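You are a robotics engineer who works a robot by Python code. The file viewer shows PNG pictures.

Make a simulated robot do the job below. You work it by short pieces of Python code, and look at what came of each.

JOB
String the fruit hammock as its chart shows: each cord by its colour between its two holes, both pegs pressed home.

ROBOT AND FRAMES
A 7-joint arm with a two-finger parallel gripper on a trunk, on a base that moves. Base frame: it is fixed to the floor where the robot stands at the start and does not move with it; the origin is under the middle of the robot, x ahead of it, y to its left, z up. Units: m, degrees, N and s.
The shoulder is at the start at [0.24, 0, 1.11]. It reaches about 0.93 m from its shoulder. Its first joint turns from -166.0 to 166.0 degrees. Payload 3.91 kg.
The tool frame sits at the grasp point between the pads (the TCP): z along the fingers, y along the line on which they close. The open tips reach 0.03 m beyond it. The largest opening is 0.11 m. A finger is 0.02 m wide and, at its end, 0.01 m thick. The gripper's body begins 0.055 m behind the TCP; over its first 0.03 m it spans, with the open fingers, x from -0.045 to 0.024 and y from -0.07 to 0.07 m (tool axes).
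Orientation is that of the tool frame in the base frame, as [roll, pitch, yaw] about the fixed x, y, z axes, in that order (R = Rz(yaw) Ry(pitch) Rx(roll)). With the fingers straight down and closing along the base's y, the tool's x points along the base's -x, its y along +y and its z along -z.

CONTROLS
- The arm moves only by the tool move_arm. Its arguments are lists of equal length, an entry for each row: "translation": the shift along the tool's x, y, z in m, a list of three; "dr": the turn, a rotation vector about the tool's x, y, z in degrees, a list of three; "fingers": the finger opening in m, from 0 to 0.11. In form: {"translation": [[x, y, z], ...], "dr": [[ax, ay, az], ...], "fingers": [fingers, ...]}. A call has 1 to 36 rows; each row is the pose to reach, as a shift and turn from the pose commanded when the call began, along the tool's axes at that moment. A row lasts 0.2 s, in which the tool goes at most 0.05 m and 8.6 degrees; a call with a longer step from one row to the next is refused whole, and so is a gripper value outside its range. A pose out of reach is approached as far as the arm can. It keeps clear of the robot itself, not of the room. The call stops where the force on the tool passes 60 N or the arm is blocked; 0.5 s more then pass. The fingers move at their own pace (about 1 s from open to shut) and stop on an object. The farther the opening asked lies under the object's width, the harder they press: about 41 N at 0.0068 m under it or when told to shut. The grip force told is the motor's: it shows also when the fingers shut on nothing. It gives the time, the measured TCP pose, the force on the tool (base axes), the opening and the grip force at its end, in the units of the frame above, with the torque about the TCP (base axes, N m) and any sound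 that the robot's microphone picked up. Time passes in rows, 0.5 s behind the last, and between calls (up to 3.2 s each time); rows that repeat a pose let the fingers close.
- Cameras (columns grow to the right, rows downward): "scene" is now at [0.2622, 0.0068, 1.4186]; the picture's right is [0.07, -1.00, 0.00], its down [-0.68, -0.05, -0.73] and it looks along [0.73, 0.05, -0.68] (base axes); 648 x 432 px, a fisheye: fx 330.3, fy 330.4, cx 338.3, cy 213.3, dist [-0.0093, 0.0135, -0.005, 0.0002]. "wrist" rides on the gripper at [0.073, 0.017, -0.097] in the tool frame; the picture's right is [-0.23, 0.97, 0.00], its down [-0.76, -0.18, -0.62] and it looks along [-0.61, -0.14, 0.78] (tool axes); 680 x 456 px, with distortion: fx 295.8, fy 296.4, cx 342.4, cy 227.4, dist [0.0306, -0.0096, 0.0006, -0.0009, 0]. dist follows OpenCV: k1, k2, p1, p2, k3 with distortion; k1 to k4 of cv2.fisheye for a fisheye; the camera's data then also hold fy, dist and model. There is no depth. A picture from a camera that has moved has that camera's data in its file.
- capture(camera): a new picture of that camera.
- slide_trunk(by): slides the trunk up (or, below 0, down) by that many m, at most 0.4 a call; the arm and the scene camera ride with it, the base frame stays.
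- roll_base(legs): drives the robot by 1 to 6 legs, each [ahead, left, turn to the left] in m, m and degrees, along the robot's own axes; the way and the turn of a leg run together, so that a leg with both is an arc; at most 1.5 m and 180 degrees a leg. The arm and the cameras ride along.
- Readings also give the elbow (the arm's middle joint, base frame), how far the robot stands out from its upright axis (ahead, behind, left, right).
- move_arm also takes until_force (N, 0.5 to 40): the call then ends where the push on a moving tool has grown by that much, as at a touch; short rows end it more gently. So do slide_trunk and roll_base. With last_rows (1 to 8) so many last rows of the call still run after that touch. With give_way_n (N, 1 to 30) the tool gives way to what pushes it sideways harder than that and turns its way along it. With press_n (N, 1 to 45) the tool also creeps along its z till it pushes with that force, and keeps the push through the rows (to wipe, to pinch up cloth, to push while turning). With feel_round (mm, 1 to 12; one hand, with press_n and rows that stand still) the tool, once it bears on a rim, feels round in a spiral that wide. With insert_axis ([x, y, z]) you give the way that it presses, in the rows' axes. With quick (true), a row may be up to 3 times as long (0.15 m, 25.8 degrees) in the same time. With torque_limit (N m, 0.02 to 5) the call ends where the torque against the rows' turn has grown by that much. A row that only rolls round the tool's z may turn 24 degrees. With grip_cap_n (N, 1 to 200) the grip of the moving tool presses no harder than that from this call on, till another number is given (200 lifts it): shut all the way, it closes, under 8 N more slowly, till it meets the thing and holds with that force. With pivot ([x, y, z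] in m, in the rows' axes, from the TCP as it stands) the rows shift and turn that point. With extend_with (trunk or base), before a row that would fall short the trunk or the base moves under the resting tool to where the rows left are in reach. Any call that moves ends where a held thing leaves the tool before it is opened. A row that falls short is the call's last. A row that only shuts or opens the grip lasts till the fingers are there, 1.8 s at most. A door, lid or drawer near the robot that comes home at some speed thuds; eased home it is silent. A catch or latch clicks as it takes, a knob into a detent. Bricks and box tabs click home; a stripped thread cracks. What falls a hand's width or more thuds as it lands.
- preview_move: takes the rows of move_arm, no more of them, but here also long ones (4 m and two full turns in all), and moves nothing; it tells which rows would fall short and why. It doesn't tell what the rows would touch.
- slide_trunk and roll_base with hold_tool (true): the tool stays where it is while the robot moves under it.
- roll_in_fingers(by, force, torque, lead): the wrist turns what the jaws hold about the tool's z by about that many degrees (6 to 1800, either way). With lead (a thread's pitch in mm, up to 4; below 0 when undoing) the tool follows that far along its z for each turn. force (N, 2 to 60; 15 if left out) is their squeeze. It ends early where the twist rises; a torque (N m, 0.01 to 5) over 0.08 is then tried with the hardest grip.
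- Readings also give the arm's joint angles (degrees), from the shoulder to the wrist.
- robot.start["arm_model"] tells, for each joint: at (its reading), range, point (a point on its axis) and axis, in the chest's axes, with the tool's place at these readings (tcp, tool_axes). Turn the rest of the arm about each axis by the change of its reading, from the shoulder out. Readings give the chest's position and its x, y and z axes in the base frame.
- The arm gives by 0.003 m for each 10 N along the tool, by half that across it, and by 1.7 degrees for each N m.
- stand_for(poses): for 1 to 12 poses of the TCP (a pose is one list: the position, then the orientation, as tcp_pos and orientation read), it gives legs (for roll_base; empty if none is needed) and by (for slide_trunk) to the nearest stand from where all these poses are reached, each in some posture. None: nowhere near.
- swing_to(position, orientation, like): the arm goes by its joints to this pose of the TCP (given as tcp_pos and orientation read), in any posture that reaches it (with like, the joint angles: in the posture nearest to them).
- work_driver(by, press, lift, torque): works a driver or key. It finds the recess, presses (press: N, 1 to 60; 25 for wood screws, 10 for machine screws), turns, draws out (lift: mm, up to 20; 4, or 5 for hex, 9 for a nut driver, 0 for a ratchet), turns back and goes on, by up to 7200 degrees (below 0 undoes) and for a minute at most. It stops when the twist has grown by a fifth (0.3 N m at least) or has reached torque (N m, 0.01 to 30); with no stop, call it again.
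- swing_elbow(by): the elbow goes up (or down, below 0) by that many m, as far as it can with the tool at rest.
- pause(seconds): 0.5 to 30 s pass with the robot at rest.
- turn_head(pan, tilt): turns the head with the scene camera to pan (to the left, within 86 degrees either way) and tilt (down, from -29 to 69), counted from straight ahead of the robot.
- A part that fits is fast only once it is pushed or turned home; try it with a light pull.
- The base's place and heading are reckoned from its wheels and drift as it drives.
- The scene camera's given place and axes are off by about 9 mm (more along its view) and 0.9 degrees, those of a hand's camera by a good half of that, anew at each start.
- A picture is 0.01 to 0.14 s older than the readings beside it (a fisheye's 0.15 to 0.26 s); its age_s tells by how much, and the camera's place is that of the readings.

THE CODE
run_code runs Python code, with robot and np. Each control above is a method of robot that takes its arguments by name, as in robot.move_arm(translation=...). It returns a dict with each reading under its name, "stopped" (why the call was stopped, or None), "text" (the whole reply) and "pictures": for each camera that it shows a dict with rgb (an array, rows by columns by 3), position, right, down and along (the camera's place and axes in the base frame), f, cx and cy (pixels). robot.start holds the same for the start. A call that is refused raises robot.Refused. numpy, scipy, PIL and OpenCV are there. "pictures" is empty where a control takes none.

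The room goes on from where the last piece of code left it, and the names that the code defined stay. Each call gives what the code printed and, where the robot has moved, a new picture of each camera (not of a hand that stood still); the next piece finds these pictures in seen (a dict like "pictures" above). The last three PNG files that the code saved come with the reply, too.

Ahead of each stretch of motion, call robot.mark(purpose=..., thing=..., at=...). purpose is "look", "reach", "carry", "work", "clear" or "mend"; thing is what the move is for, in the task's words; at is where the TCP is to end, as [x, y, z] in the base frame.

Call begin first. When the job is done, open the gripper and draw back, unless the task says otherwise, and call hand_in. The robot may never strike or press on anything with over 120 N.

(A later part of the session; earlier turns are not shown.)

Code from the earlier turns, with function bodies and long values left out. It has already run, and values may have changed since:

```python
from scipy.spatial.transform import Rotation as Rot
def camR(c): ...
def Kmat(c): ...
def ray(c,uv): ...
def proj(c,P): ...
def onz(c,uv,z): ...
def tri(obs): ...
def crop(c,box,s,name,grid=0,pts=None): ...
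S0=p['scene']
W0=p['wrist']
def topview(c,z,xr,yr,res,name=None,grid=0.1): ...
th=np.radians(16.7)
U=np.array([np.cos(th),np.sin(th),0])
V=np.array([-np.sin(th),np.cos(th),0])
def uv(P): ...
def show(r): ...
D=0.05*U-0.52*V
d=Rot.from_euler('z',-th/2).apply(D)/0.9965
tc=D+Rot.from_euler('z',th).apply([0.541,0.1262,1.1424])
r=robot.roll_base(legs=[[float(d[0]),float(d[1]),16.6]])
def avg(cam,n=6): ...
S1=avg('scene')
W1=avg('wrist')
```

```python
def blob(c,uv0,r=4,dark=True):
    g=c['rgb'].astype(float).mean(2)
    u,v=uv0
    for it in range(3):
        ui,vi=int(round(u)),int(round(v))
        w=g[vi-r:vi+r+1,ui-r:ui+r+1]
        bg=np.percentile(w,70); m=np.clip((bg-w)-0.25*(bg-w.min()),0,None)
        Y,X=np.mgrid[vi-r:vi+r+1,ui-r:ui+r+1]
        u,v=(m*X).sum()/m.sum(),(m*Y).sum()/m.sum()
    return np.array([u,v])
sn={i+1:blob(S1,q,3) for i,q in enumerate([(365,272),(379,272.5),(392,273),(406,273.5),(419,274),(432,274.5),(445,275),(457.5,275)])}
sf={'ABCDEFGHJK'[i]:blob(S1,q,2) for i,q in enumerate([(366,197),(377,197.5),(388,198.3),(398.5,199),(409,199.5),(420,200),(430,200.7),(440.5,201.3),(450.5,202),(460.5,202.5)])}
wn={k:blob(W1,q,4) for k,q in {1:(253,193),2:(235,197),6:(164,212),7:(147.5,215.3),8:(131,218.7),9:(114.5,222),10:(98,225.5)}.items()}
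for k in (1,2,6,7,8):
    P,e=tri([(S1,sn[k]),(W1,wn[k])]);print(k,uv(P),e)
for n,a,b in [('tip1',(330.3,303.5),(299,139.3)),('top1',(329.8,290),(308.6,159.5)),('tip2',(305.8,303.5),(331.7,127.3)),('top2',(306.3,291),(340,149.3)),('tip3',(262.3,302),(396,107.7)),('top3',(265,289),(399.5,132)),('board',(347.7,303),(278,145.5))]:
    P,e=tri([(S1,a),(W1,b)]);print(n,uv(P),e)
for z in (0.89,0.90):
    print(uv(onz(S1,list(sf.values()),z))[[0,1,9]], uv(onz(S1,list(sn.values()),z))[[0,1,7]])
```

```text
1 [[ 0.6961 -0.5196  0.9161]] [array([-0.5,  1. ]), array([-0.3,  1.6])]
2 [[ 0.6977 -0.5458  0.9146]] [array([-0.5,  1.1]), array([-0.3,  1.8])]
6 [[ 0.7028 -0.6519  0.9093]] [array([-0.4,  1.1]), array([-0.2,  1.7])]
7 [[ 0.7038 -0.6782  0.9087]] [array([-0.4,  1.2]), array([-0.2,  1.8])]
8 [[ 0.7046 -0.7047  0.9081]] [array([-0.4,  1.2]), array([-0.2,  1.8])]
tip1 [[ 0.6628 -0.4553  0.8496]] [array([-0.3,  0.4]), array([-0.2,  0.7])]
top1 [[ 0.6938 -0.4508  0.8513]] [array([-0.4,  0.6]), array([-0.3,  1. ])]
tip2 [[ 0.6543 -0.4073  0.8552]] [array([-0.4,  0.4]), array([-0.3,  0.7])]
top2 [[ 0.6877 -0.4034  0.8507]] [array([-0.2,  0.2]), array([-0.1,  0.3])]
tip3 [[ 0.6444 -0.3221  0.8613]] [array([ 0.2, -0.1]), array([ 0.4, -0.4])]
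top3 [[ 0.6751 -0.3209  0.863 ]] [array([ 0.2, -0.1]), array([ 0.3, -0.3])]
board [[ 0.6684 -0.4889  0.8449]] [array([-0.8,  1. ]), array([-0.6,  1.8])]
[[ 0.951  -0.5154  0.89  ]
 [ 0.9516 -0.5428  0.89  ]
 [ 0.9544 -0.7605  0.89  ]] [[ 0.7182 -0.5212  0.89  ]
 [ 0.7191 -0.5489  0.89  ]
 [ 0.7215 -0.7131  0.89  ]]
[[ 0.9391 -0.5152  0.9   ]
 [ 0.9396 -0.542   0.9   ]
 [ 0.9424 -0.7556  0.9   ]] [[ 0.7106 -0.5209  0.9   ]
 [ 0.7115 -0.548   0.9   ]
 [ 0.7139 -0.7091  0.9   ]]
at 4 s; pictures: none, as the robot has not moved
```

```python
from scipy.spatial.transform import Slerp
from scipy.interpolate import PchipInterpolator, CubicSpline
Z=np.array([0,0,1.]); TB=np.stack([U,V,Z],1)   # table axes -> base
last=r
def pose(r=None):
    r=r or last
    return Rot.from_euler('xyz',r['orientation'],degrees=True).as_matrix(), np.array(r['tcp_pos'],float)
def B(p): return TB@np.array(p,float)
def T_(p): return TB.T@np.array(p,float)
def ori(head,tilt):
    """tool x points (level part) to azimuth head (deg, table axes); tilt>0: fingers lean the same way (camera on top), <0 the other way"""
    a=np.radians(head);t=np.radians(tilt)
    h=np.cos(a)*U+np.sin(a)*V
    z=np.sin(t)*h-np.cos(t)*Z; x=np.cos(t)*h+np.sin(t)*Z
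    return np.stack([x,np.cross(z,x),z],1)
def ht(R):
    y=T_(R[:,1]); head=np.degrees(np.arctan2(y[0],-y[1]))
    a=np.radians(head);h=np.cos(a)*U+np.sin(a)*V
    return head,np.degrees(np.arctan2(R[:,2]@h,-R[2,2])),np.degrees(np.arcsin(y[2]))
TIP=np.array([0,0,0.03])
def tip(r=None):
    R,p=pose(r); return T_(p+R@TIP)
def plan(wps,v=0.035,w=7.0,ease=2.5,f0=None,start=None,pt=TIP):
    """wps: list of (tip_uvz, head, tilt, fingers). smooth path from the measured pose"""
    R0,p0=start or pose(); h0,t0,_=ht(R0)
    h0=h0+360*round((wps[0][1]-h0)/360)
    f0=fcmd if f0 is None else f0
    Q=np.array([list(T_(p0+R0@pt))+[h0,t0,f0]]+[list(a)+[b,c,d] for a,b,c,d in wps])
    dq=np.diff(Q,axis=0)
    seg=np.maximum(np.maximum(np.linalg.norm(dq[:,:3],axis=1)/v,np.hypot(dq[:,3],dq[:,4])/w),1e-3)
    s=np.r_[0,np.cumsum(seg)]
    f=PchipInterpolator(s,Q)
    ss=np.linspace(0,s[-1],600);q=f(ss)
    E=Rot.from_matrix(R0@ori(h0,t0).T).as_rotvec()
    def mk(q,si):
        R=Rot.from_rotvec(E*max(0,1-si/s[1])).as_matrix()@ori(q[3],q[4]); return R,B(q[:3])-R@pt
    Ps=[mk(a,b) for a,b in zip(q,ss)]
    c=[0]
    for i in range(1,600):
        c.append(c[-1]+max(np.linalg.norm(Ps[i][1]-Ps[i-1][1])/v,np.degrees(Rot.from_matrix(Ps[i-1][0].T@Ps[i][0]).magnitude())/w,1e-7))
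    c=np.array(c);L=c[-1]
    n=max(1,int(np.ceil(L+ease)))
    tt=np.linspace(0,n,2000);e=min(ease,n/2) if ease>0 else 1e-6
    vel=np.clip(np.minimum(tt,n-tt)/e,0,1);pos=np.cumsum(vel);pos=pos/pos[-1]*L
    out=[]
    for k in range(1,n+1):
        si=np.interp(np.interp(k,tt,pos),c,ss) if k<n else s[-1]
        qq=f(si);R,p=mk(qq,si);out.append((R,p,float(np.clip(qq[5],0,0.11))))
    return out
def rows(path,start=None):
    R0,p0=start or pose()
    return dict(translation=[(R0.T@(p-p0)).round(5).tolist() for R,p,f in path],
                dr=[np.degrees(Rot.from_matrix(R0.T@R).as_rotvec()).round(3).tolist() for R,p,f in path],
                fingers=[round(f,4) for R,p,f in path])
def status(r=None):
    r=r or last;R,p=pose(r)
    print('t',r['time_s'],'stop',r['stopped'],'tip',tip(r),'head/tilt/roll',np.round(ht(R),1),'F',T_(r['contact_force']).round(1),'open',r['opening'],'grip',r['grasp_force'],'q',r['joint angles'],'elbow',T_(r['elbow']).round(3),'trunk',r['trunk travel left (down, up)'])
    ex=[l for l in r['text'].split('\n') if l.split(':')[0] not in ('time_s','tcp_pos','orientation','contact_force','wrist_torque','opening','grasp_force','joint angles','elbow','trunk travel left (down, up)','robot x, y, heading','stands out','chest position','chest axes','head pan, tilt')]
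    if ex: print(ex)
fcmd=0.11
def run(path,**kw):
    global last,fcmd
    st=pose()
    for i in range(0,len(path),36):
        part=path[i:i+36]
        last=robot.move_arm(**rows(part,st),**kw); fcmd=part[-1][2]
        st=(part[-1][0],part[-1][1])
        if last['stopped']: break
    status(); return last
def mark(purpose,thing,path): robot.mark(purpose=purpose,thing=thing,at=np.round(path[-1][1],3).tolist())
def prev(path):
    pp=path if len(path)<=36 else [path[int(i)] for i in np.linspace(0,len(path)-1,36)]
    x=robot.preview_move(**rows(pp)); print(len(path),x['text']); return x
status()
pa=plan([((0.67,-0.45,1.0),180,40,0.035)])
x=prev(pa);print(x.keys())
x=prev(plan([((0.67,-0.45,1.0),180,40,0.035),((0.68,-0.45,0.85),180,50,0.035)]))
```

```text
t 4.3 stop None tip [ 0.594  -0.3796  1.1132] head/tilt/roll [-179.    -0.1   -0.1] F [-0.7 -0.4  0.4] open 0.11 grip 0.1 q [39.3, 99.9, -54.2, 123.3, -60.0, 112.7, -86.6] elbow [ 0.588 -0.708  1.191] trunk [-0.625, 0.057]
9 every row is in reach
dict_keys(['stopped', 'text', 'every row is in reach', 'pictures'])
13 every row is in reach
at 4 s; pictures: scene, wrist
```

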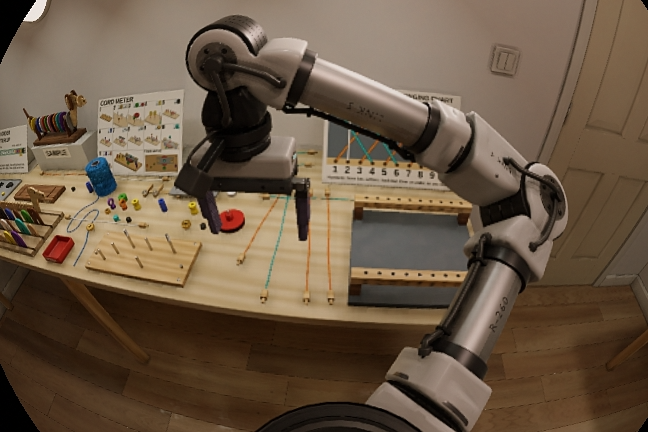

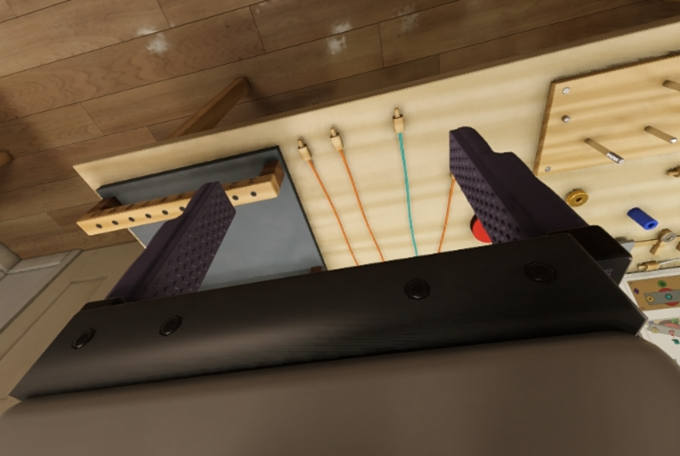

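```python
pa=plan([((0.70,-0.45,0.975),180,42,0.04)])
mark('reach','orange cord',pa); run(pa)
S2=avg('scene');W2=avg('wrist')
crop(S2,(220,60,500,320),5,'a.png',grid=20)
crop(W2,(0,0,680,330),2.5,'b.png',grid=20)
```

```text
t 6.8 stop None tip [ 0.699  -0.4493  0.9727] head/tilt/roll [180.   42.1   0. ] F [ 0.2  0.2 -0.4] open 0.0454 grip 0.2 q [38.5, 103.2, -98.6, 88.4, -43.9, 109.4, -127.6] elbow [ 0.595 -0.697  1.187] trunk [-0.625, 0.057]
["joints allow a turn about the tool's z of: [310.0, -50.0]"]
at 7 s; pictures: scene, wrist, a.png, b.png
```

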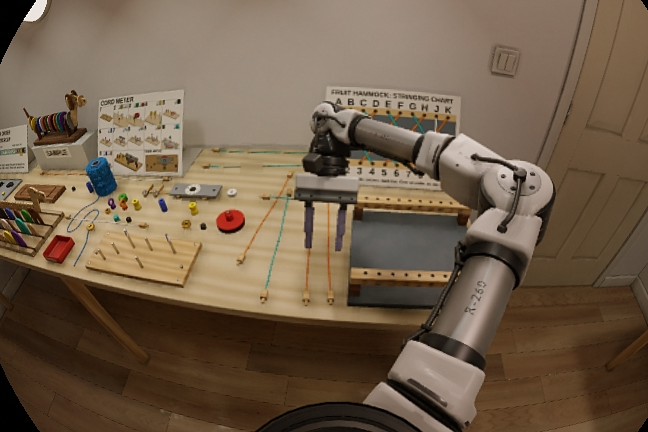

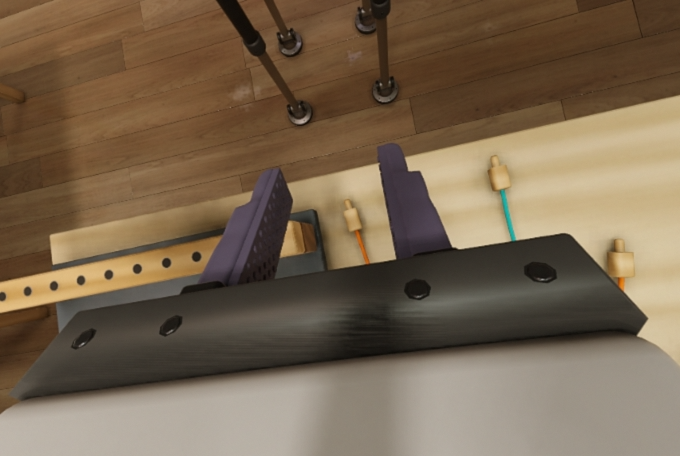

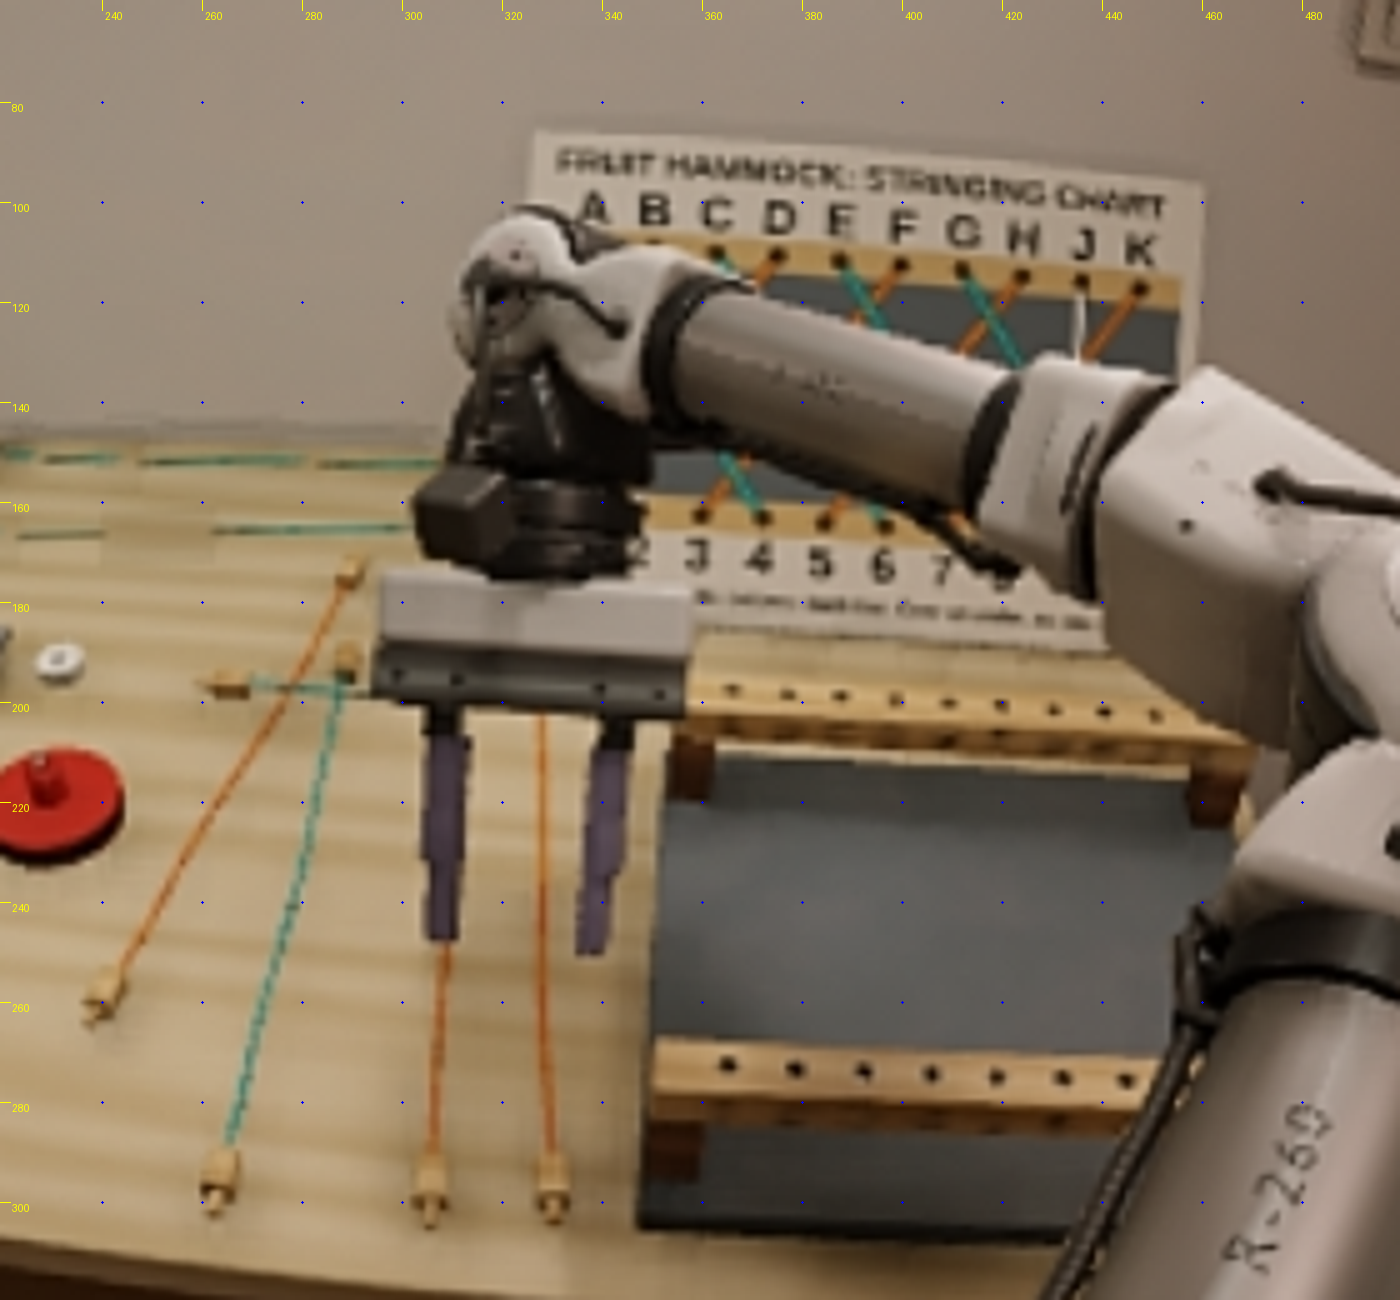

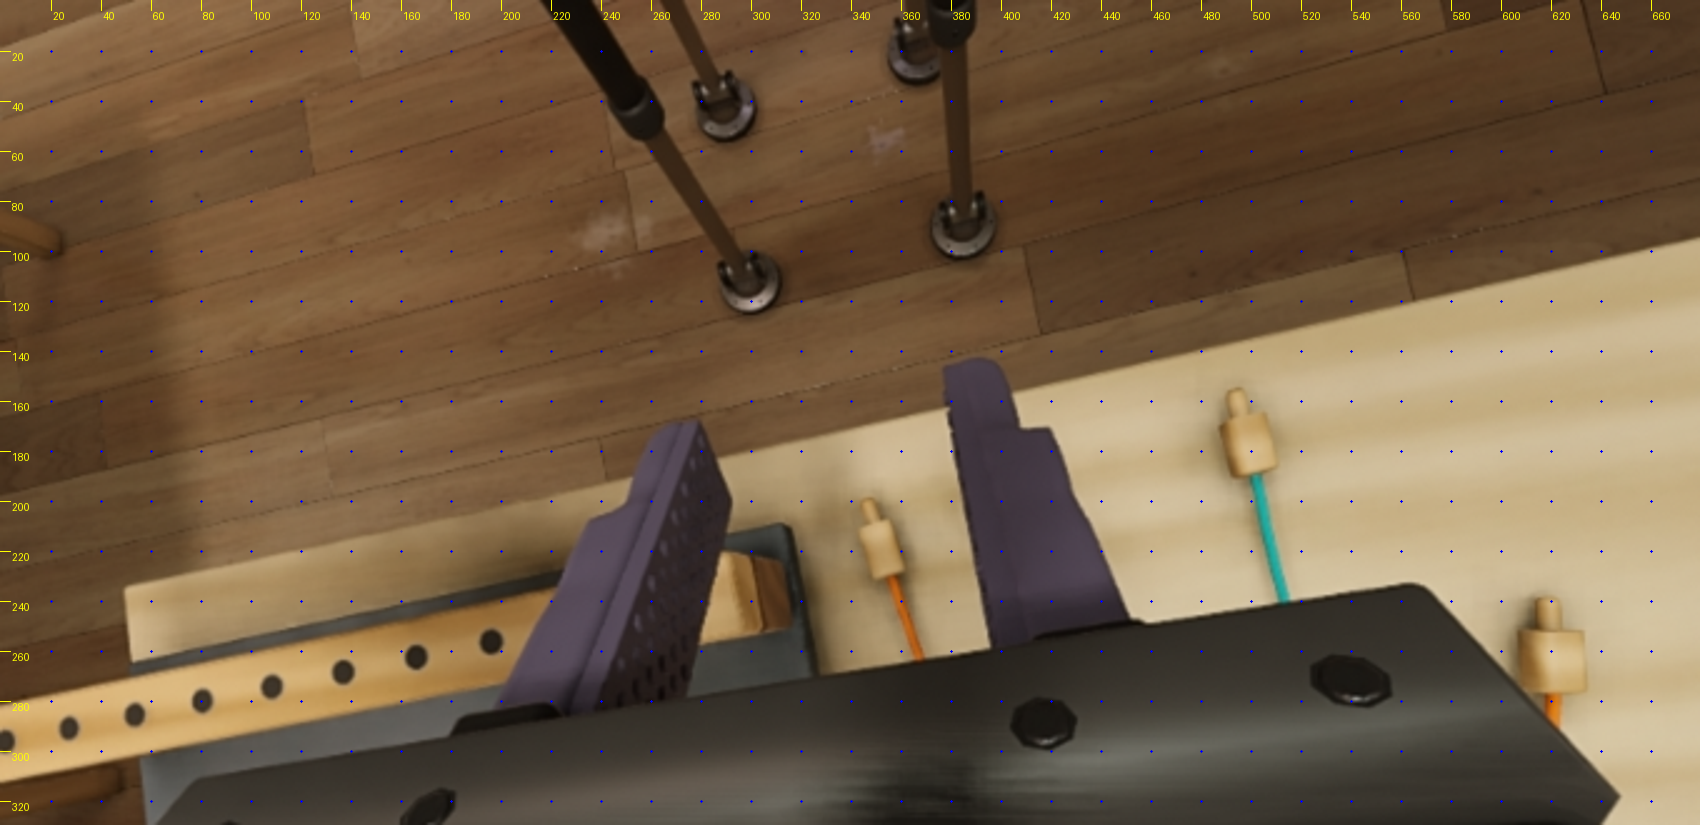

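```python
r2=robot.capture(camera='wrist'); print({k:v for k,v in r2.items() if k not in('pictures',)})
R2,p2=pose()
print('cam in tool',R2.T@(W2['position']-p2), R2.T@camR(W2))
Rr,pr=pose(r); print(Rr.T@(W1['position']-pr), Rr.T@camR(W1))
crop(W2,(250,130,420,280),8,'a.png',grid=10)
crop(W1,(190,110,480,230),6,'b.png',grid=10)
crop(W2,(470,140,650,290),8,'c.png',grid=10)
```

```text
{'stopped': None, 'text': 'taken', 'taken': ''}
cam in tool [ 0.0739  0.0162 -0.0959] [[-0.2279 -0.7619 -0.6063]
 [ 0.9737 -0.1789 -0.1411]
 [-0.0009 -0.6224  0.7827]]
[ 0.0736  0.0172 -0.0978] [[-0.229  -0.7626 -0.605 ]
 [ 0.9735 -0.1805 -0.141 ]
 [-0.0016 -0.6213  0.7836]]
at 7 s; pictures: a.png, b.png, c.png
```

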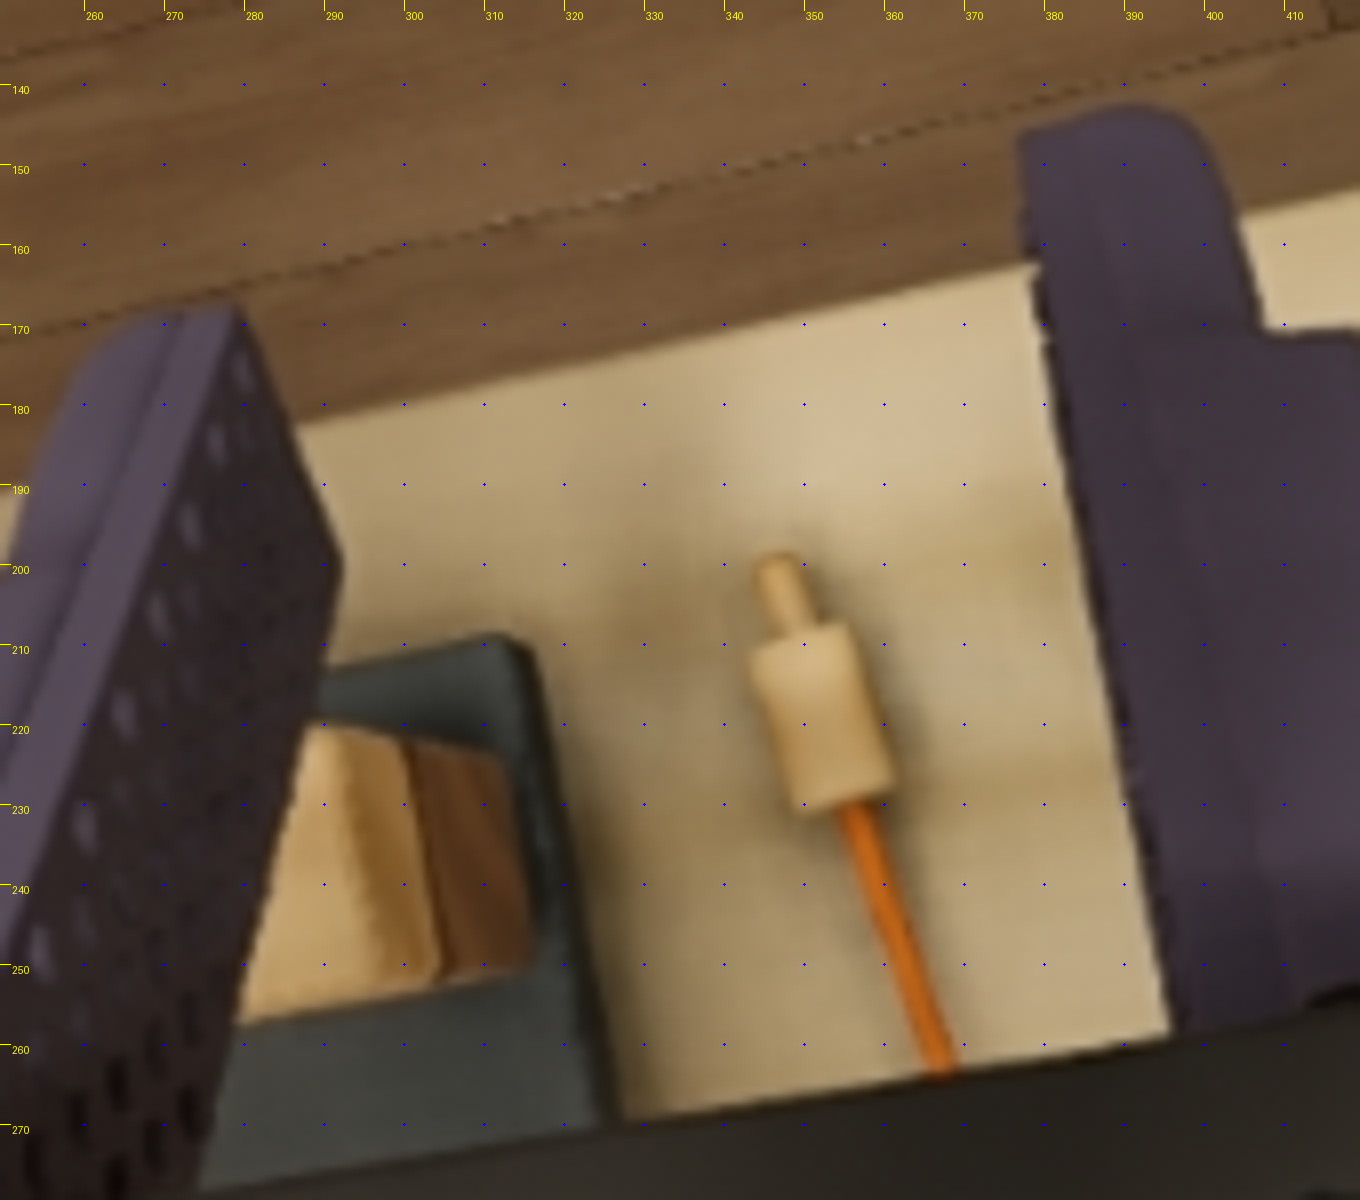

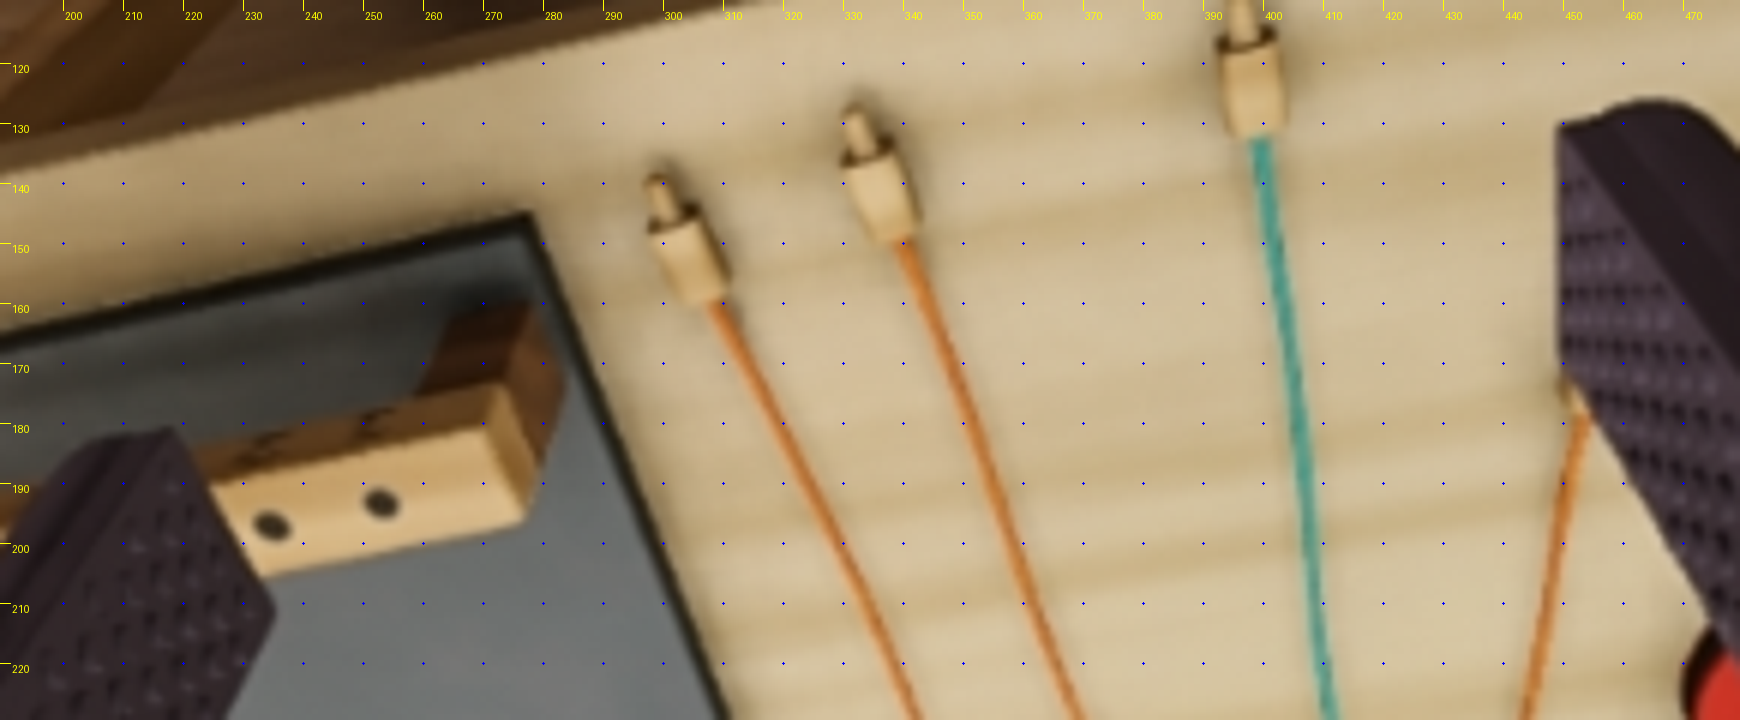

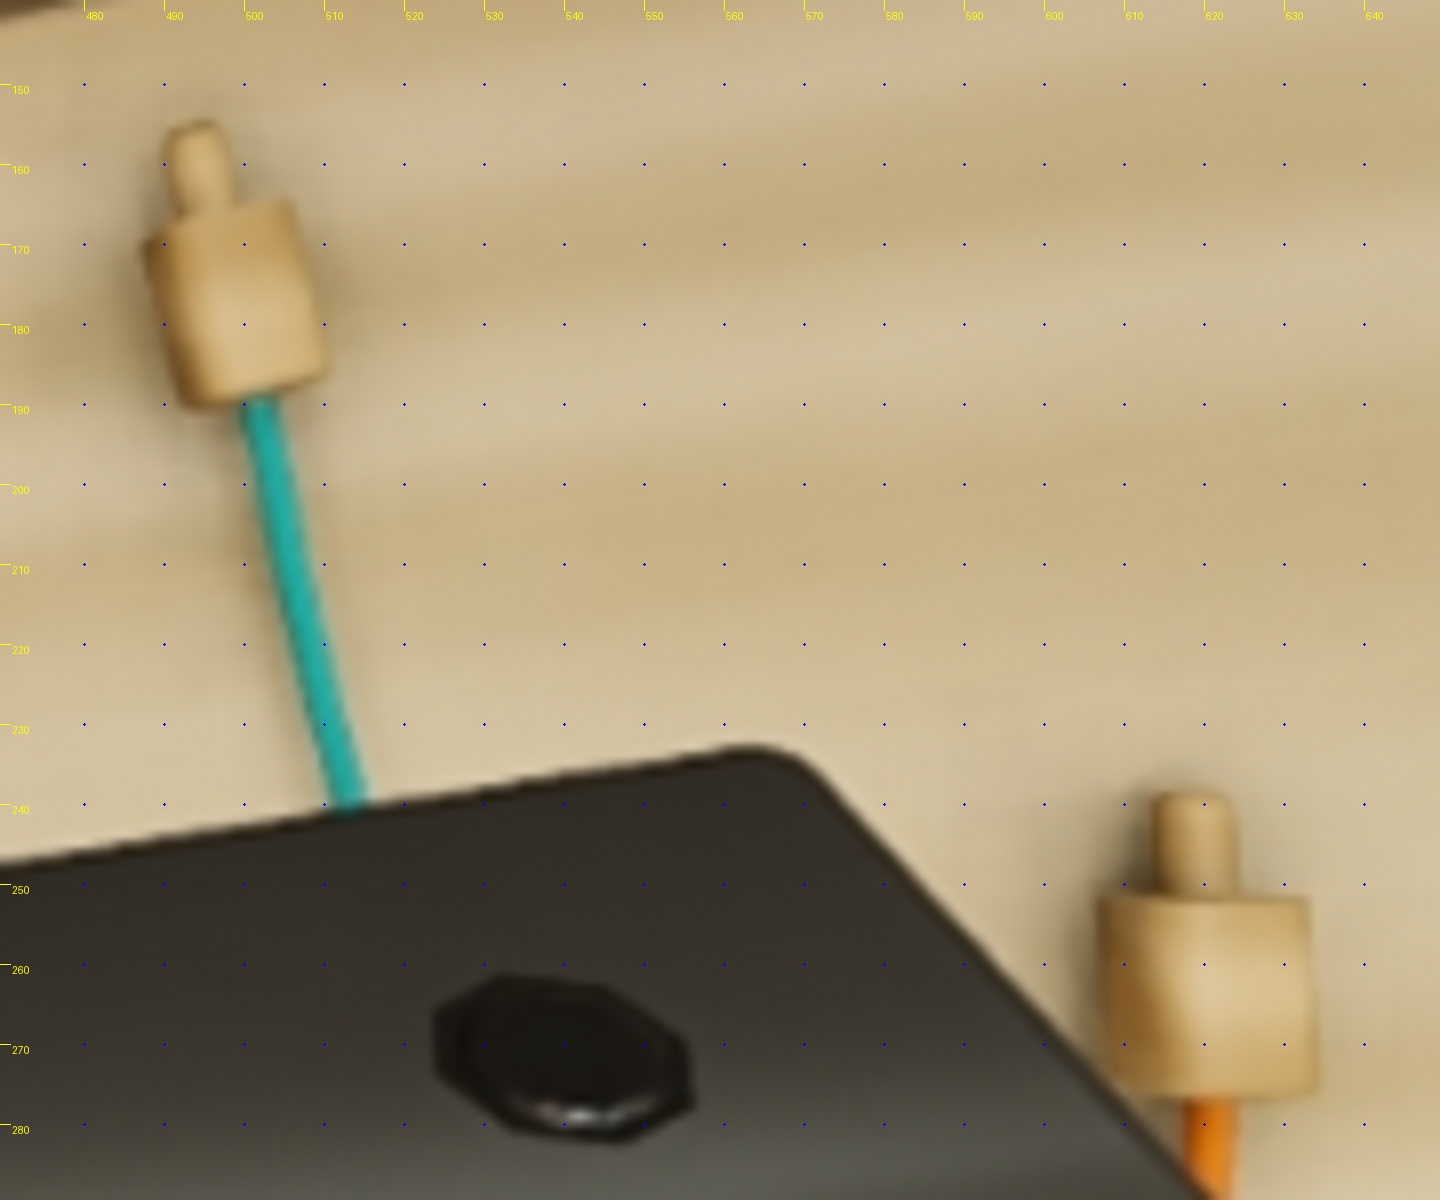

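```python
from scipy.optimize import least_squares
CT=np.array([0.0733,0.0167,-0.097])
CRt=Rot.from_matrix([R2.T@camR(W2),Rr.T@camR(W1),pose(robot.start)[0].T@camR(W0)]).mean().as_matrix()
def corr(c,x):
    d=dict(c);R=camR(c);Rn=R@Rot.from_rotvec(x[3:6]).as_matrix()
    d['position']=c['position']+R@x[:3];d['right'],d['down'],d['along']=Rn.T;return d
def toolof(c):
    R=camR(c)@CRt.T;return R,c['position']-R@CT
WT=dict(W2);WT['position']=CT;WT['right'],WT['down'],WT['along']=CRt.T;WT['rgb']=None
w2={k:blob(W2,q,7) for k,q in {3:(196,256),4:(166,262),5:(137,268),6:(108,274),7:(80,280),8:(53,285),9:(27,290.5)}.items()}
FO=[(0.11,(1,-1),(218.3,180.6)),(0.11,(-1,-1),(235.5,211)),(0.11,(1,1),(448.8,130.3)),(0.11,(-1,1),(449.3,171)),(0.04,(1,-1),(279,167.2)),(0.04,(-1,-1),(292.6,200)),(0.04,(1,1),(376.5,146.3))]
HO=[(W1,'w',k,q) for k,q in wn.items()]+[(W2,'w',k,q) for k,q in w2.items()]+[(S1,'s',k,q) for k,q in sn.items()]+[(S1,'s',k,q) for k,q in sf.items()]
PO={'t1':[(W1,'w',(298.7,138.8)),(W2,'w',(346,198.7)),(S1,'s',(330.3,302.8))],
    'h1':[(W1,'w',(304.5,152.5)),(W2,'w',(352.2,219.3)),(S1,'s',(330,295.5))],
    't3':[(W1,'w',(396,107.7)),(W2,'w',(493.5,155)),(S1,'s',(262.3,301.5))],
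    'h3':[(W1,'w',(398,123.5)),(W2,'w',(498.8,177.5)),(S1,'s',(263.7,294))],
    'h4':[(W2,'w',(620.5,264.3)),(S1,'s',(241,257.5))],
    'tc':[(W1,'w',(72.3,165.3)),(W2,'w',(49.3,235.3))]}
LET='ABCDEFGHJK'
def holepos(F,k):
    i,far=(LET.index(k),1) if isinstance(k,str) else (k-1,0)
    a=F[3];ev=np.array([np.sin(a),-np.cos(a),0]);eu=np.array([np.cos(a),np.sin(a),0])
    return np.array(F[:3])+ev*F[4]*i+eu*F[5]*far
names=list(PO)
def res(x,show=False):
    xw,xs,F,fg=x[:6],x[6:12],x[12:18],x[18:21];P=x[21:].reshape(-1,3)
    o=[xw[:3]/0.004,xw[3:]/np.radians(0.45),xs[:3]/0.007,xs[3:]/np.radians(0.7),(fg-[0.01,0.03,0])/[0.001,0.001,0.0005]]
    cw=corr(WT,xw)
    for op,(sx,sy),q in FO:
        e=proj(cw,[sx*fg[0],sy*(op/2+fg[2]),fg[1]])[0]-q;o.append(e/0.7)
        if show:print('f',op,sx,sy,e)
    for c,t,k,q in HO:
        e=proj(corr(c,xw if t=='w' else xs),B(holepos(F,k)))[0]-q;o.append(e/0.5)
        if show:print(t,k,e.round(1),end='; ')
    for n,Pi in zip(names,P):
        for c,t,q in PO[n]:
            e=proj(corr(c,xw if t=='w' else xs),B(Pi))[0]-q;o.append(e/0.7)
            if show:print(n,t,e.round(1),end='; ')
    return np.concatenate(o)
x0=np.r_[np.zeros(12),0.71,-0.52,0.9,0,0.027,0.23,0.01,0.03,0,np.tile([0.68,-0.45,0.85],len(names))]
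so=least_squares(res,x0);x=so.x;res(x,True);sd=np.sqrt(np.diag(np.linalg.inv(so.jac.T@so.jac)))
print();print('xw',x[:3],np.degrees(x[3:6]),sd[:3]);print('xs',x[6:9],np.degrees(x[9:12]));print('F',x[12:18],sd[12:18],'fg',x[18:21]);print(dict(zip(names,x[21:].reshape(-1,3))),sd[21:27])
```

```text
f 0.11 1 -1 [-1.5512 -0.3963]
f 0.11 -1 -1 [-0.7903  0.6766]
f 0.11 1 1 [0.7452 0.384 ]
f 0.11 -1 1 [ 0.2196 -1.0511]
f 0.04 1 -1 [ 2.1791 -0.4569]
f 0.04 -1 -1 [1.903  0.1624]
f 0.04 1 1 [-2.5707  0.7364]
w 1 [-0.1  0.1]; w 2 [-0.1  0.1]; w 6 [ 0.  -0.2]; w 7 [-0.1 -0.1]; w 8 [ 0.1 -0.1]; w 9 [ 0.2 -0. ]; w 10 [0.1 0. ]; w 3 [ 0.1 -0. ]; w 4 [0.1 0.1]; w 5 [-0.  0.]; w 6 [ 0.  -0.1]; w 7 [-0. -0.]; w 8 [-0.1 -0. ]; w 9 [-0.1  0. ]; s 1 [ 0.1 -0. ]; s 2 [-0.   0.1]; s 3 [0.1 0.1]; s 4 [-0.   0.1]; s 5 [0.3 0.1]; s 6 [-0.2 -0.2]; s 7 [-0.1 -0. ]; s 8 [-0.1 -0.1]; s A [-0.1  0. ]; s B [-0.1  0.1]; s C [-0.  -0.2]; s D [0.1 0.2]; s E [-0.1  0. ]; s F [ 0.1 -0.1]; s G [0.1 0.1]; s H [ 0.  -0.3]; s J [0.1 0.1]; s K [0.2 0. ]; t1 w [-0.3  0.6]; t1 w [ 0.3 -0.1]; t1 s [-0.   0.6]; h1 w [-0.1 -0.3]; h1 w [0.2 0. ]; h1 s [ 0.2 -0.4]; t3 w [0.1 0.4]; t3 w [-0.1 -0.1]; t3 s [-0.3  0.5]; h3 w [ 0.2 -0.1]; h3 w [-0.1 -0. ]; h3 s [ 0.2 -0.2]; h4 w [-0.1 -0. ]; h4 s [-0.4 -0.3]; tc w [-0.3  0.3]; tc w [ 0.2 -0.1]; 
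xw [ 0.0063  0.0043 -0.0046] [-0.5369 -0.1361 -0.3424] [0.0004 0.0007 0.0012]
xs [ 0.004   0.0008 -0.0157] [ 0.1388  0.4144 -0.4589]
F [ 0.7197 -0.5326  0.8871  0.0265  0.0283  0.2401] [0.0008 0.0008 0.0012 0.0027 0.0002 0.0023] fg [0.0102 0.0308 0.0034]
{'t1': array([ 0.6844, -0.4632,  0.8114]), 'h1': array([ 0.7069, -0.4607,  0.8099]), 't3': array([ 0.6693, -0.3131,  0.8111]), 'h3': array([ 0.692 , -0.3121,  0.8101]), 'h4': array([ 0.79  , -0.2271,  0.81  ]), 'tc': array([ 0.6577, -0.8453,  0.798 ])} [0.0012 0.0008 0.0021 0.0012 0.0008 0.0023]
at 7 s; pictures: none, as the robot has not moved
```

```python
last=robot.pause(seconds=0.5);status()
print(T_(toolof(W2)[1]+toolof(W2)[0]@TIP))
W2b=avg('wrist',3); print(T_(toolof(W2b)[1]+toolof(W2b)[0]@TIP), np.abs(W2b['rgb'].astype(int)-W2['rgb']).mean())
op2=last['opening']
FO=[(a if a>0.1 else op2,b,c) for a,b,c in FO]
so=least_squares(res,x0);x=so.x;res(x,True);sd=np.sqrt(np.diag(np.linalg.inv(so.jac.T@so.jac)))
print();print('xw',x[:3],np.degrees(x[3:6]),sd[:3]);print('xs',x[6:9],np.degrees(x[9:12]));print('F',x[12:18],sd[12:18],'fg',x[18:21]);print(dict(zip(names,x[21:].reshape(-1,3))),sd[21:27])
crop(W2b,(250,130,420,280),8,'a.png',grid=10)
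```

```text
t 7.3 stop None tip [ 0.6989 -0.4493  0.9728] head/tilt/roll [180.   42.1   0. ] F [0.1 0.2 0.2] open 0.0398 grip 0.0 q [38.5, 103.2, -98.6, 88.3, -43.9, 109.4, -127.6] elbow [ 0.595 -0.697  1.187] trunk [-0.625, 0.057]
['mean force: [-0.07, 0.21, 0.32]']
[ 0.6977 -0.4498  0.9723]
[ 0.6977 -0.4497  0.9725] 2.3092589009287927
f 0.11 1 -1 [-1.5924 -0.3922]
f 0.11 -1 -1 [-0.8222  0.6774]
f 0.11 1 1 [0.7699 0.3836]
f 0.11 -1 1 [ 0.2349 -1.0528]
f 0.0398 1 -1 [ 2.239  -0.4713]
f 0.0398 -1 -1 [1.9611 0.1477]
f 0.0398 1 1 [-2.6558  0.7566]
w 1 [-0.1  0.1]; w 2 [-0.1  0.1]; w 6 [ 0.  -0.2]; w 7 [-0.1 -0.1]; w 8 [ 0.1 -0.1]; w 9 [ 0.2 -0. ]; w 10 [0.1 0. ]; w 3 [ 0.1 -0. ]; w 4 [0.1 0.1]; w 5 [-0.  0.]; w 6 [ 0.  -0.1]; w 7 [-0. -0.]; w 8 [-0.1 -0. ]; w 9 [-0.1  0. ]; s 1 [ 0.1 -0. ]; s 2 [-0.   0.1]; s 3 [0.1 0.1]; s 4 [-0.   0.1]; s 5 [0.3 0.1]; s 6 [-0.2 -0.2]; s 7 [-0.1 -0. ]; s 8 [-0.1 -0.1]; s A [-0.1  0. ]; s B [-0.1  0.1]; s C [-0.  -0.2]; s D [0.1 0.2]; s E [-0.1  0. ]; s F [ 0.1 -0.1]; s G [0.1 0.1]; s H [ 0.  -0.3]; s J [0.1 0.1]; s K [0.2 0. ]; t1 w [-0.3  0.6]; t1 w [ 0.3 -0.1]; t1 s [-0.   0.6]; h1 w [-0.1 -0.3]; h1 w [0.2 0. ]; h1 s [ 0.2 -0.4]; t3 w [0.1 0.4]; t3 w [-0.1 -0.1]; t3 s [-0.3  0.5]; h3 w [ 0.2 -0.1]; h3 w [-0.1 -0. ]; h3 s [ 0.2 -0.2]; h4 w [-0.1 -0. ]; h4 s [-0.4 -0.3]; tc w [-0.2  0.3]; tc w [ 0.2 -0.1]; 
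xw [ 0.0063  0.0042 -0.0048] [-0.5607 -0.1282 -0.3401] [0.0004 0.0007 0.0012]
xs [ 0.0041  0.0007 -0.0159] [ 0.146   0.4096 -0.4574]
F [ 0.7197 -0.5326  0.8873  0.0265  0.0283  0.2402] [0.0008 0.0008 0.0012 0.0027 0.0002 0.0023] fg [0.0103 0.0309 0.0035]
{'t1': array([ 0.6844, -0.4632,  0.8115]), 'h1': array([ 0.707 , -0.4607,  0.81  ]), 't3': array([ 0.6694, -0.3131,  0.8111]), 'h3': array([ 0.6921, -0.312 ,  0.8102]), 'h4': array([ 0.7901, -0.227 ,  0.8101]), 'tc': array([ 0.6578, -0.8453,  0.798 ])} [0.0012 0.0008 0.0021 0.0012 0.0008 0.0023]
at 7 s; pictures: scene, wrist, a.png
```

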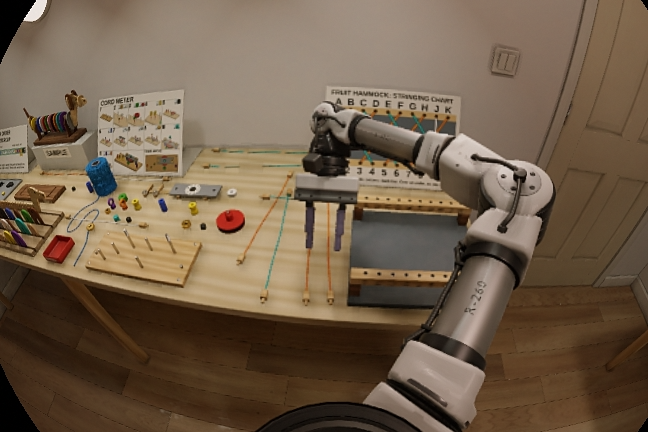

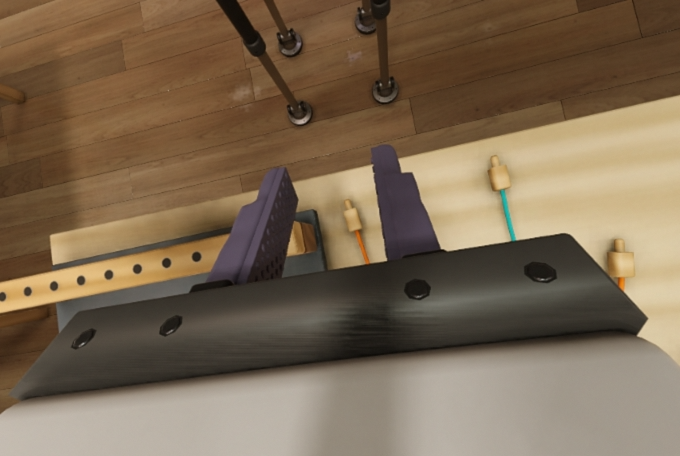

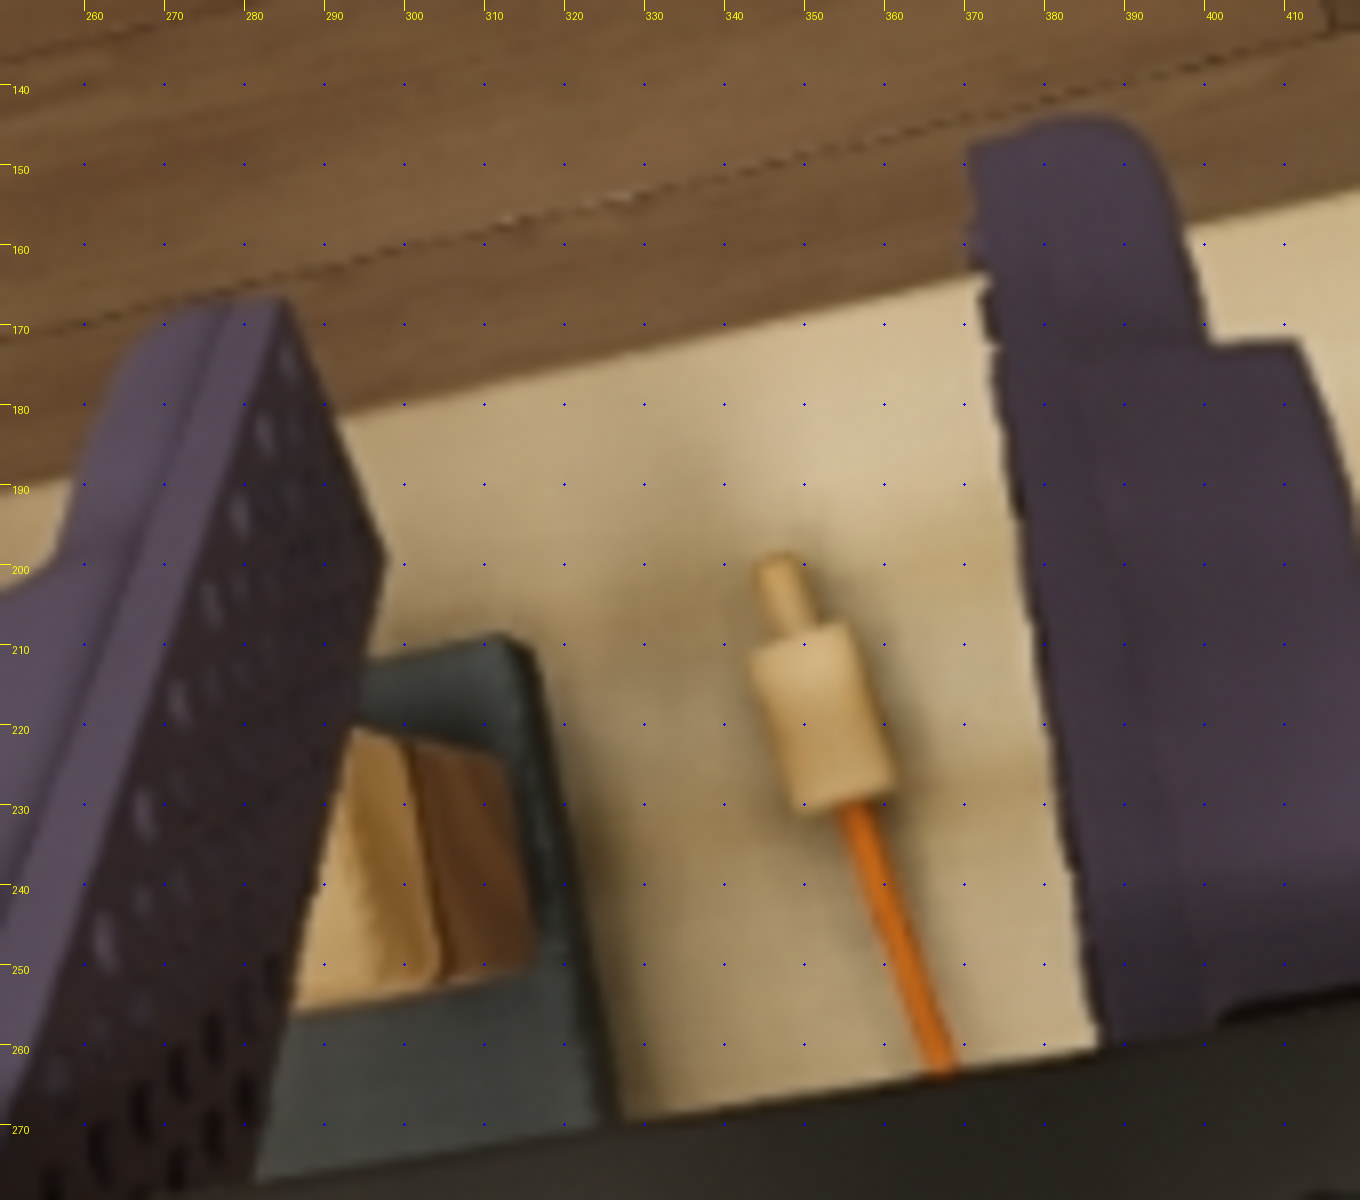

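```python
FO=[(a if a>0.1 else 0.0456,b,c) for a,b,c in FO]+[(0.0398,(1,-1),(285,166.5)),(0.0398,(-1,-1),(298,199.3)),(0.0398,(1,1),(370.3,147.5))]
so=least_squares(res,x0);x=so.x;res(x,True);sd=np.sqrt(np.diag(np.linalg.inv(so.jac.T@so.jac)))
print();print('xw',x[:3],np.degrees(x[3:6]),sd[:3]);print('xs',x[6:9],np.degrees(x[9:12]));print('F',x[12:18],sd[12:18],'fg',x[18:21]);print(dict(zip(names,x[21:].reshape(-1,3))),sd[21:27])
XW,XS,FR=x[:6],x[6:12],x[12:18]
c=corr(W2,XW)
zc=x[21:].reshape(-1,3)[1,2]
q=uv(onz(c,[(343.2,211.5),(355.6,207.2),(361.5,228.2),(349,231.5),(346,198.5),(345.5,205),(351,203.5)],zc));print(q)
print('w',np.linalg.norm(q[0]-q[1]),np.linalg.norm(q[2]-q[3]),'len',np.linalg.norm(q[1]-q[2]),np.linalg.norm(q[0]-q[3]),'pin',np.linalg.norm(q[4]-(q[0]+q[1])/2),np.linalg.norm(q[5]-q[6]))
s=corr(S1,XS)
print('far pegs',uv(onz(s,[(327,196),(326.8,192),(289,196),(289,192.5),(288,177),(289.5,173.5),(270,197),(265,196.5),(308,164.5),(311,152)],zc)))
print('board',uv(onz(s,[(347.7,302),(353,210),(466,213)],0.808)))
print('chart foot',uv(onz(s,[(321.5,183),(440,190)],0.803)))
crop(W2,(120,235,215,290),14,'a.png',grid=10)
topview(corr(S2,XS),0.808,(0.3,1.5),(-0.9,1.0),0.001,'top.png')
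```

```text
f 0.11 1 -1 [-0.3523 -0.4621]
f 0.11 -1 -1 [0.1107 0.605 ]
f 0.11 1 1 [0.0274 0.4112]
f 0.11 -1 1 [-0.2302 -1.0996]
f 0.0456 1 -1 [0.4064 0.0161]
f 0.0456 -1 -1 [0.1572 0.5374]
f 0.0456 1 1 [-0.0531  0.1648]
f 0.0398 1 -1 [ 0.1114 -0.4915]
f 0.0398 -1 -1 [0.0518 0.2085]
f 0.0398 1 1 [-0.0991  0.314 ]
w 1 [-0.1 -0.1]; w 2 [-0.1 -0. ]; w 6 [ 0.  -0.2]; w 7 [-0.1 -0.2]; w 8 [ 0.1 -0.1]; w 9 [ 0.2 -0.1]; w 10 [ 0.2 -0. ]; w 3 [ 0.1 -0. ]; w 4 [0.1 0.1]; w 5 [-0.1  0. ]; w 6 [-0. -0.]; w 7 [-0.  0.]; w 8 [-0.1  0. ]; w 9 [-0.1  0.1]; s 1 [ 0.  -0.1]; s 2 [-0.   0.1]; s 3 [0.1 0. ]; s 4 [-0.1  0. ]; s 5 [0.2 0.1]; s 6 [-0.2 -0.2]; s 7 [-0.1 -0. ]; s 8 [-0.1 -0.1]; s A [-0.1 -0.1]; s B [-0.1  0. ]; s C [-0.1 -0.3]; s D [0.1 0.2]; s E [-0.1  0. ]; s F [ 0.1 -0.1]; s G [0.1 0.1]; s H [ 0.  -0.2]; s J [0.1 0.1]; s K [0.2 0.1]; t1 w [-0.5  0.6]; t1 w [ 0.4 -0.1]; t1 s [-0.   0.6]; h1 w [-0.3 -0.2]; h1 w [0.2 0. ]; h1 s [ 0.2 -0.3]; t3 w [-0.2  0.3]; t3 w [ 0.1 -0. ]; t3 s [-0.2  0.5]; h3 w [-0.1 -0.2]; h3 w [0.2 0. ]; h3 s [ 0.3 -0.1]; h4 w [-0.1 -0. ]; h4 s [-0.2 -0.1]; tc w [-0.3  0.4]; tc w [ 0.3 -0.1]; 
xw [0.0065 0.0055 0.0009] [ 0.1093 -0.3629 -0.3925] [0.0004 0.0007 0.0011]
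xs [ 0.0027  0.003  -0.0098] [-0.0529  0.5563 -0.4942]
F [ 0.7178 -0.5327  0.8841  0.0257  0.0281  0.2376] [0.0008 0.0008 0.0011 0.0026 0.0002 0.0022] fg [0.0098 0.0301 0.0008]
{'t1': array([ 0.6821, -0.464 ,  0.8096]), 'h1': array([ 0.7044, -0.4616,  0.808 ]), 't3': array([ 0.6673, -0.3153,  0.8089]), 'h3': array([ 0.6898, -0.3143,  0.8078]), 'h4': array([ 0.7867, -0.2308,  0.8072]), 'tc': array([ 0.655 , -0.8435,  0.7965])} [0.0012 0.0008 0.0021 0.0012 0.0008 0.0023]
[[ 0.6946 -0.4698  0.808 ]
 [ 0.6925 -0.4562  0.808 ]
 [ 0.7151 -0.4538  0.808 ]
 [ 0.7163 -0.4672  0.808 ]
 [ 0.6816 -0.4646  0.808 ]
 [ 0.6882 -0.4663  0.808 ]
 [ 0.6878 -0.4603  0.808 ]]
w 0.013784224659122341 0.013500164303687064 len 0.022781303824615604 0.021882422175679626 pin 0.012040136527089858 0.006003058099087428
far pegs [[ 1.0398 -0.4161  0.808 ]
 [ 1.0581 -0.4134  0.808 ]
 [ 1.0287 -0.3055  0.808 ]
 [ 1.0447 -0.3022  0.808 ]
 [ 1.1202 -0.2832  0.808 ]
 [ 1.1391 -0.2841  0.808 ]
 [ 1.0189 -0.2501  0.808 ]
 [ 1.0197 -0.2345  0.808 ]
 [ 1.1946 -0.3349  0.808 ]
 [ 1.2722 -0.3327  0.808 ]]
board [[ 0.6902 -0.5011  0.808 ]
 [ 0.9872 -0.4948  0.808 ]
 [ 1.0094 -0.8253  0.808 ]]
chart foot [[ 1.106  -0.3913  0.803 ]
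 [ 1.1145 -0.7614  0.803 ]]
at 7 s; pictures: a.png, top.png
```

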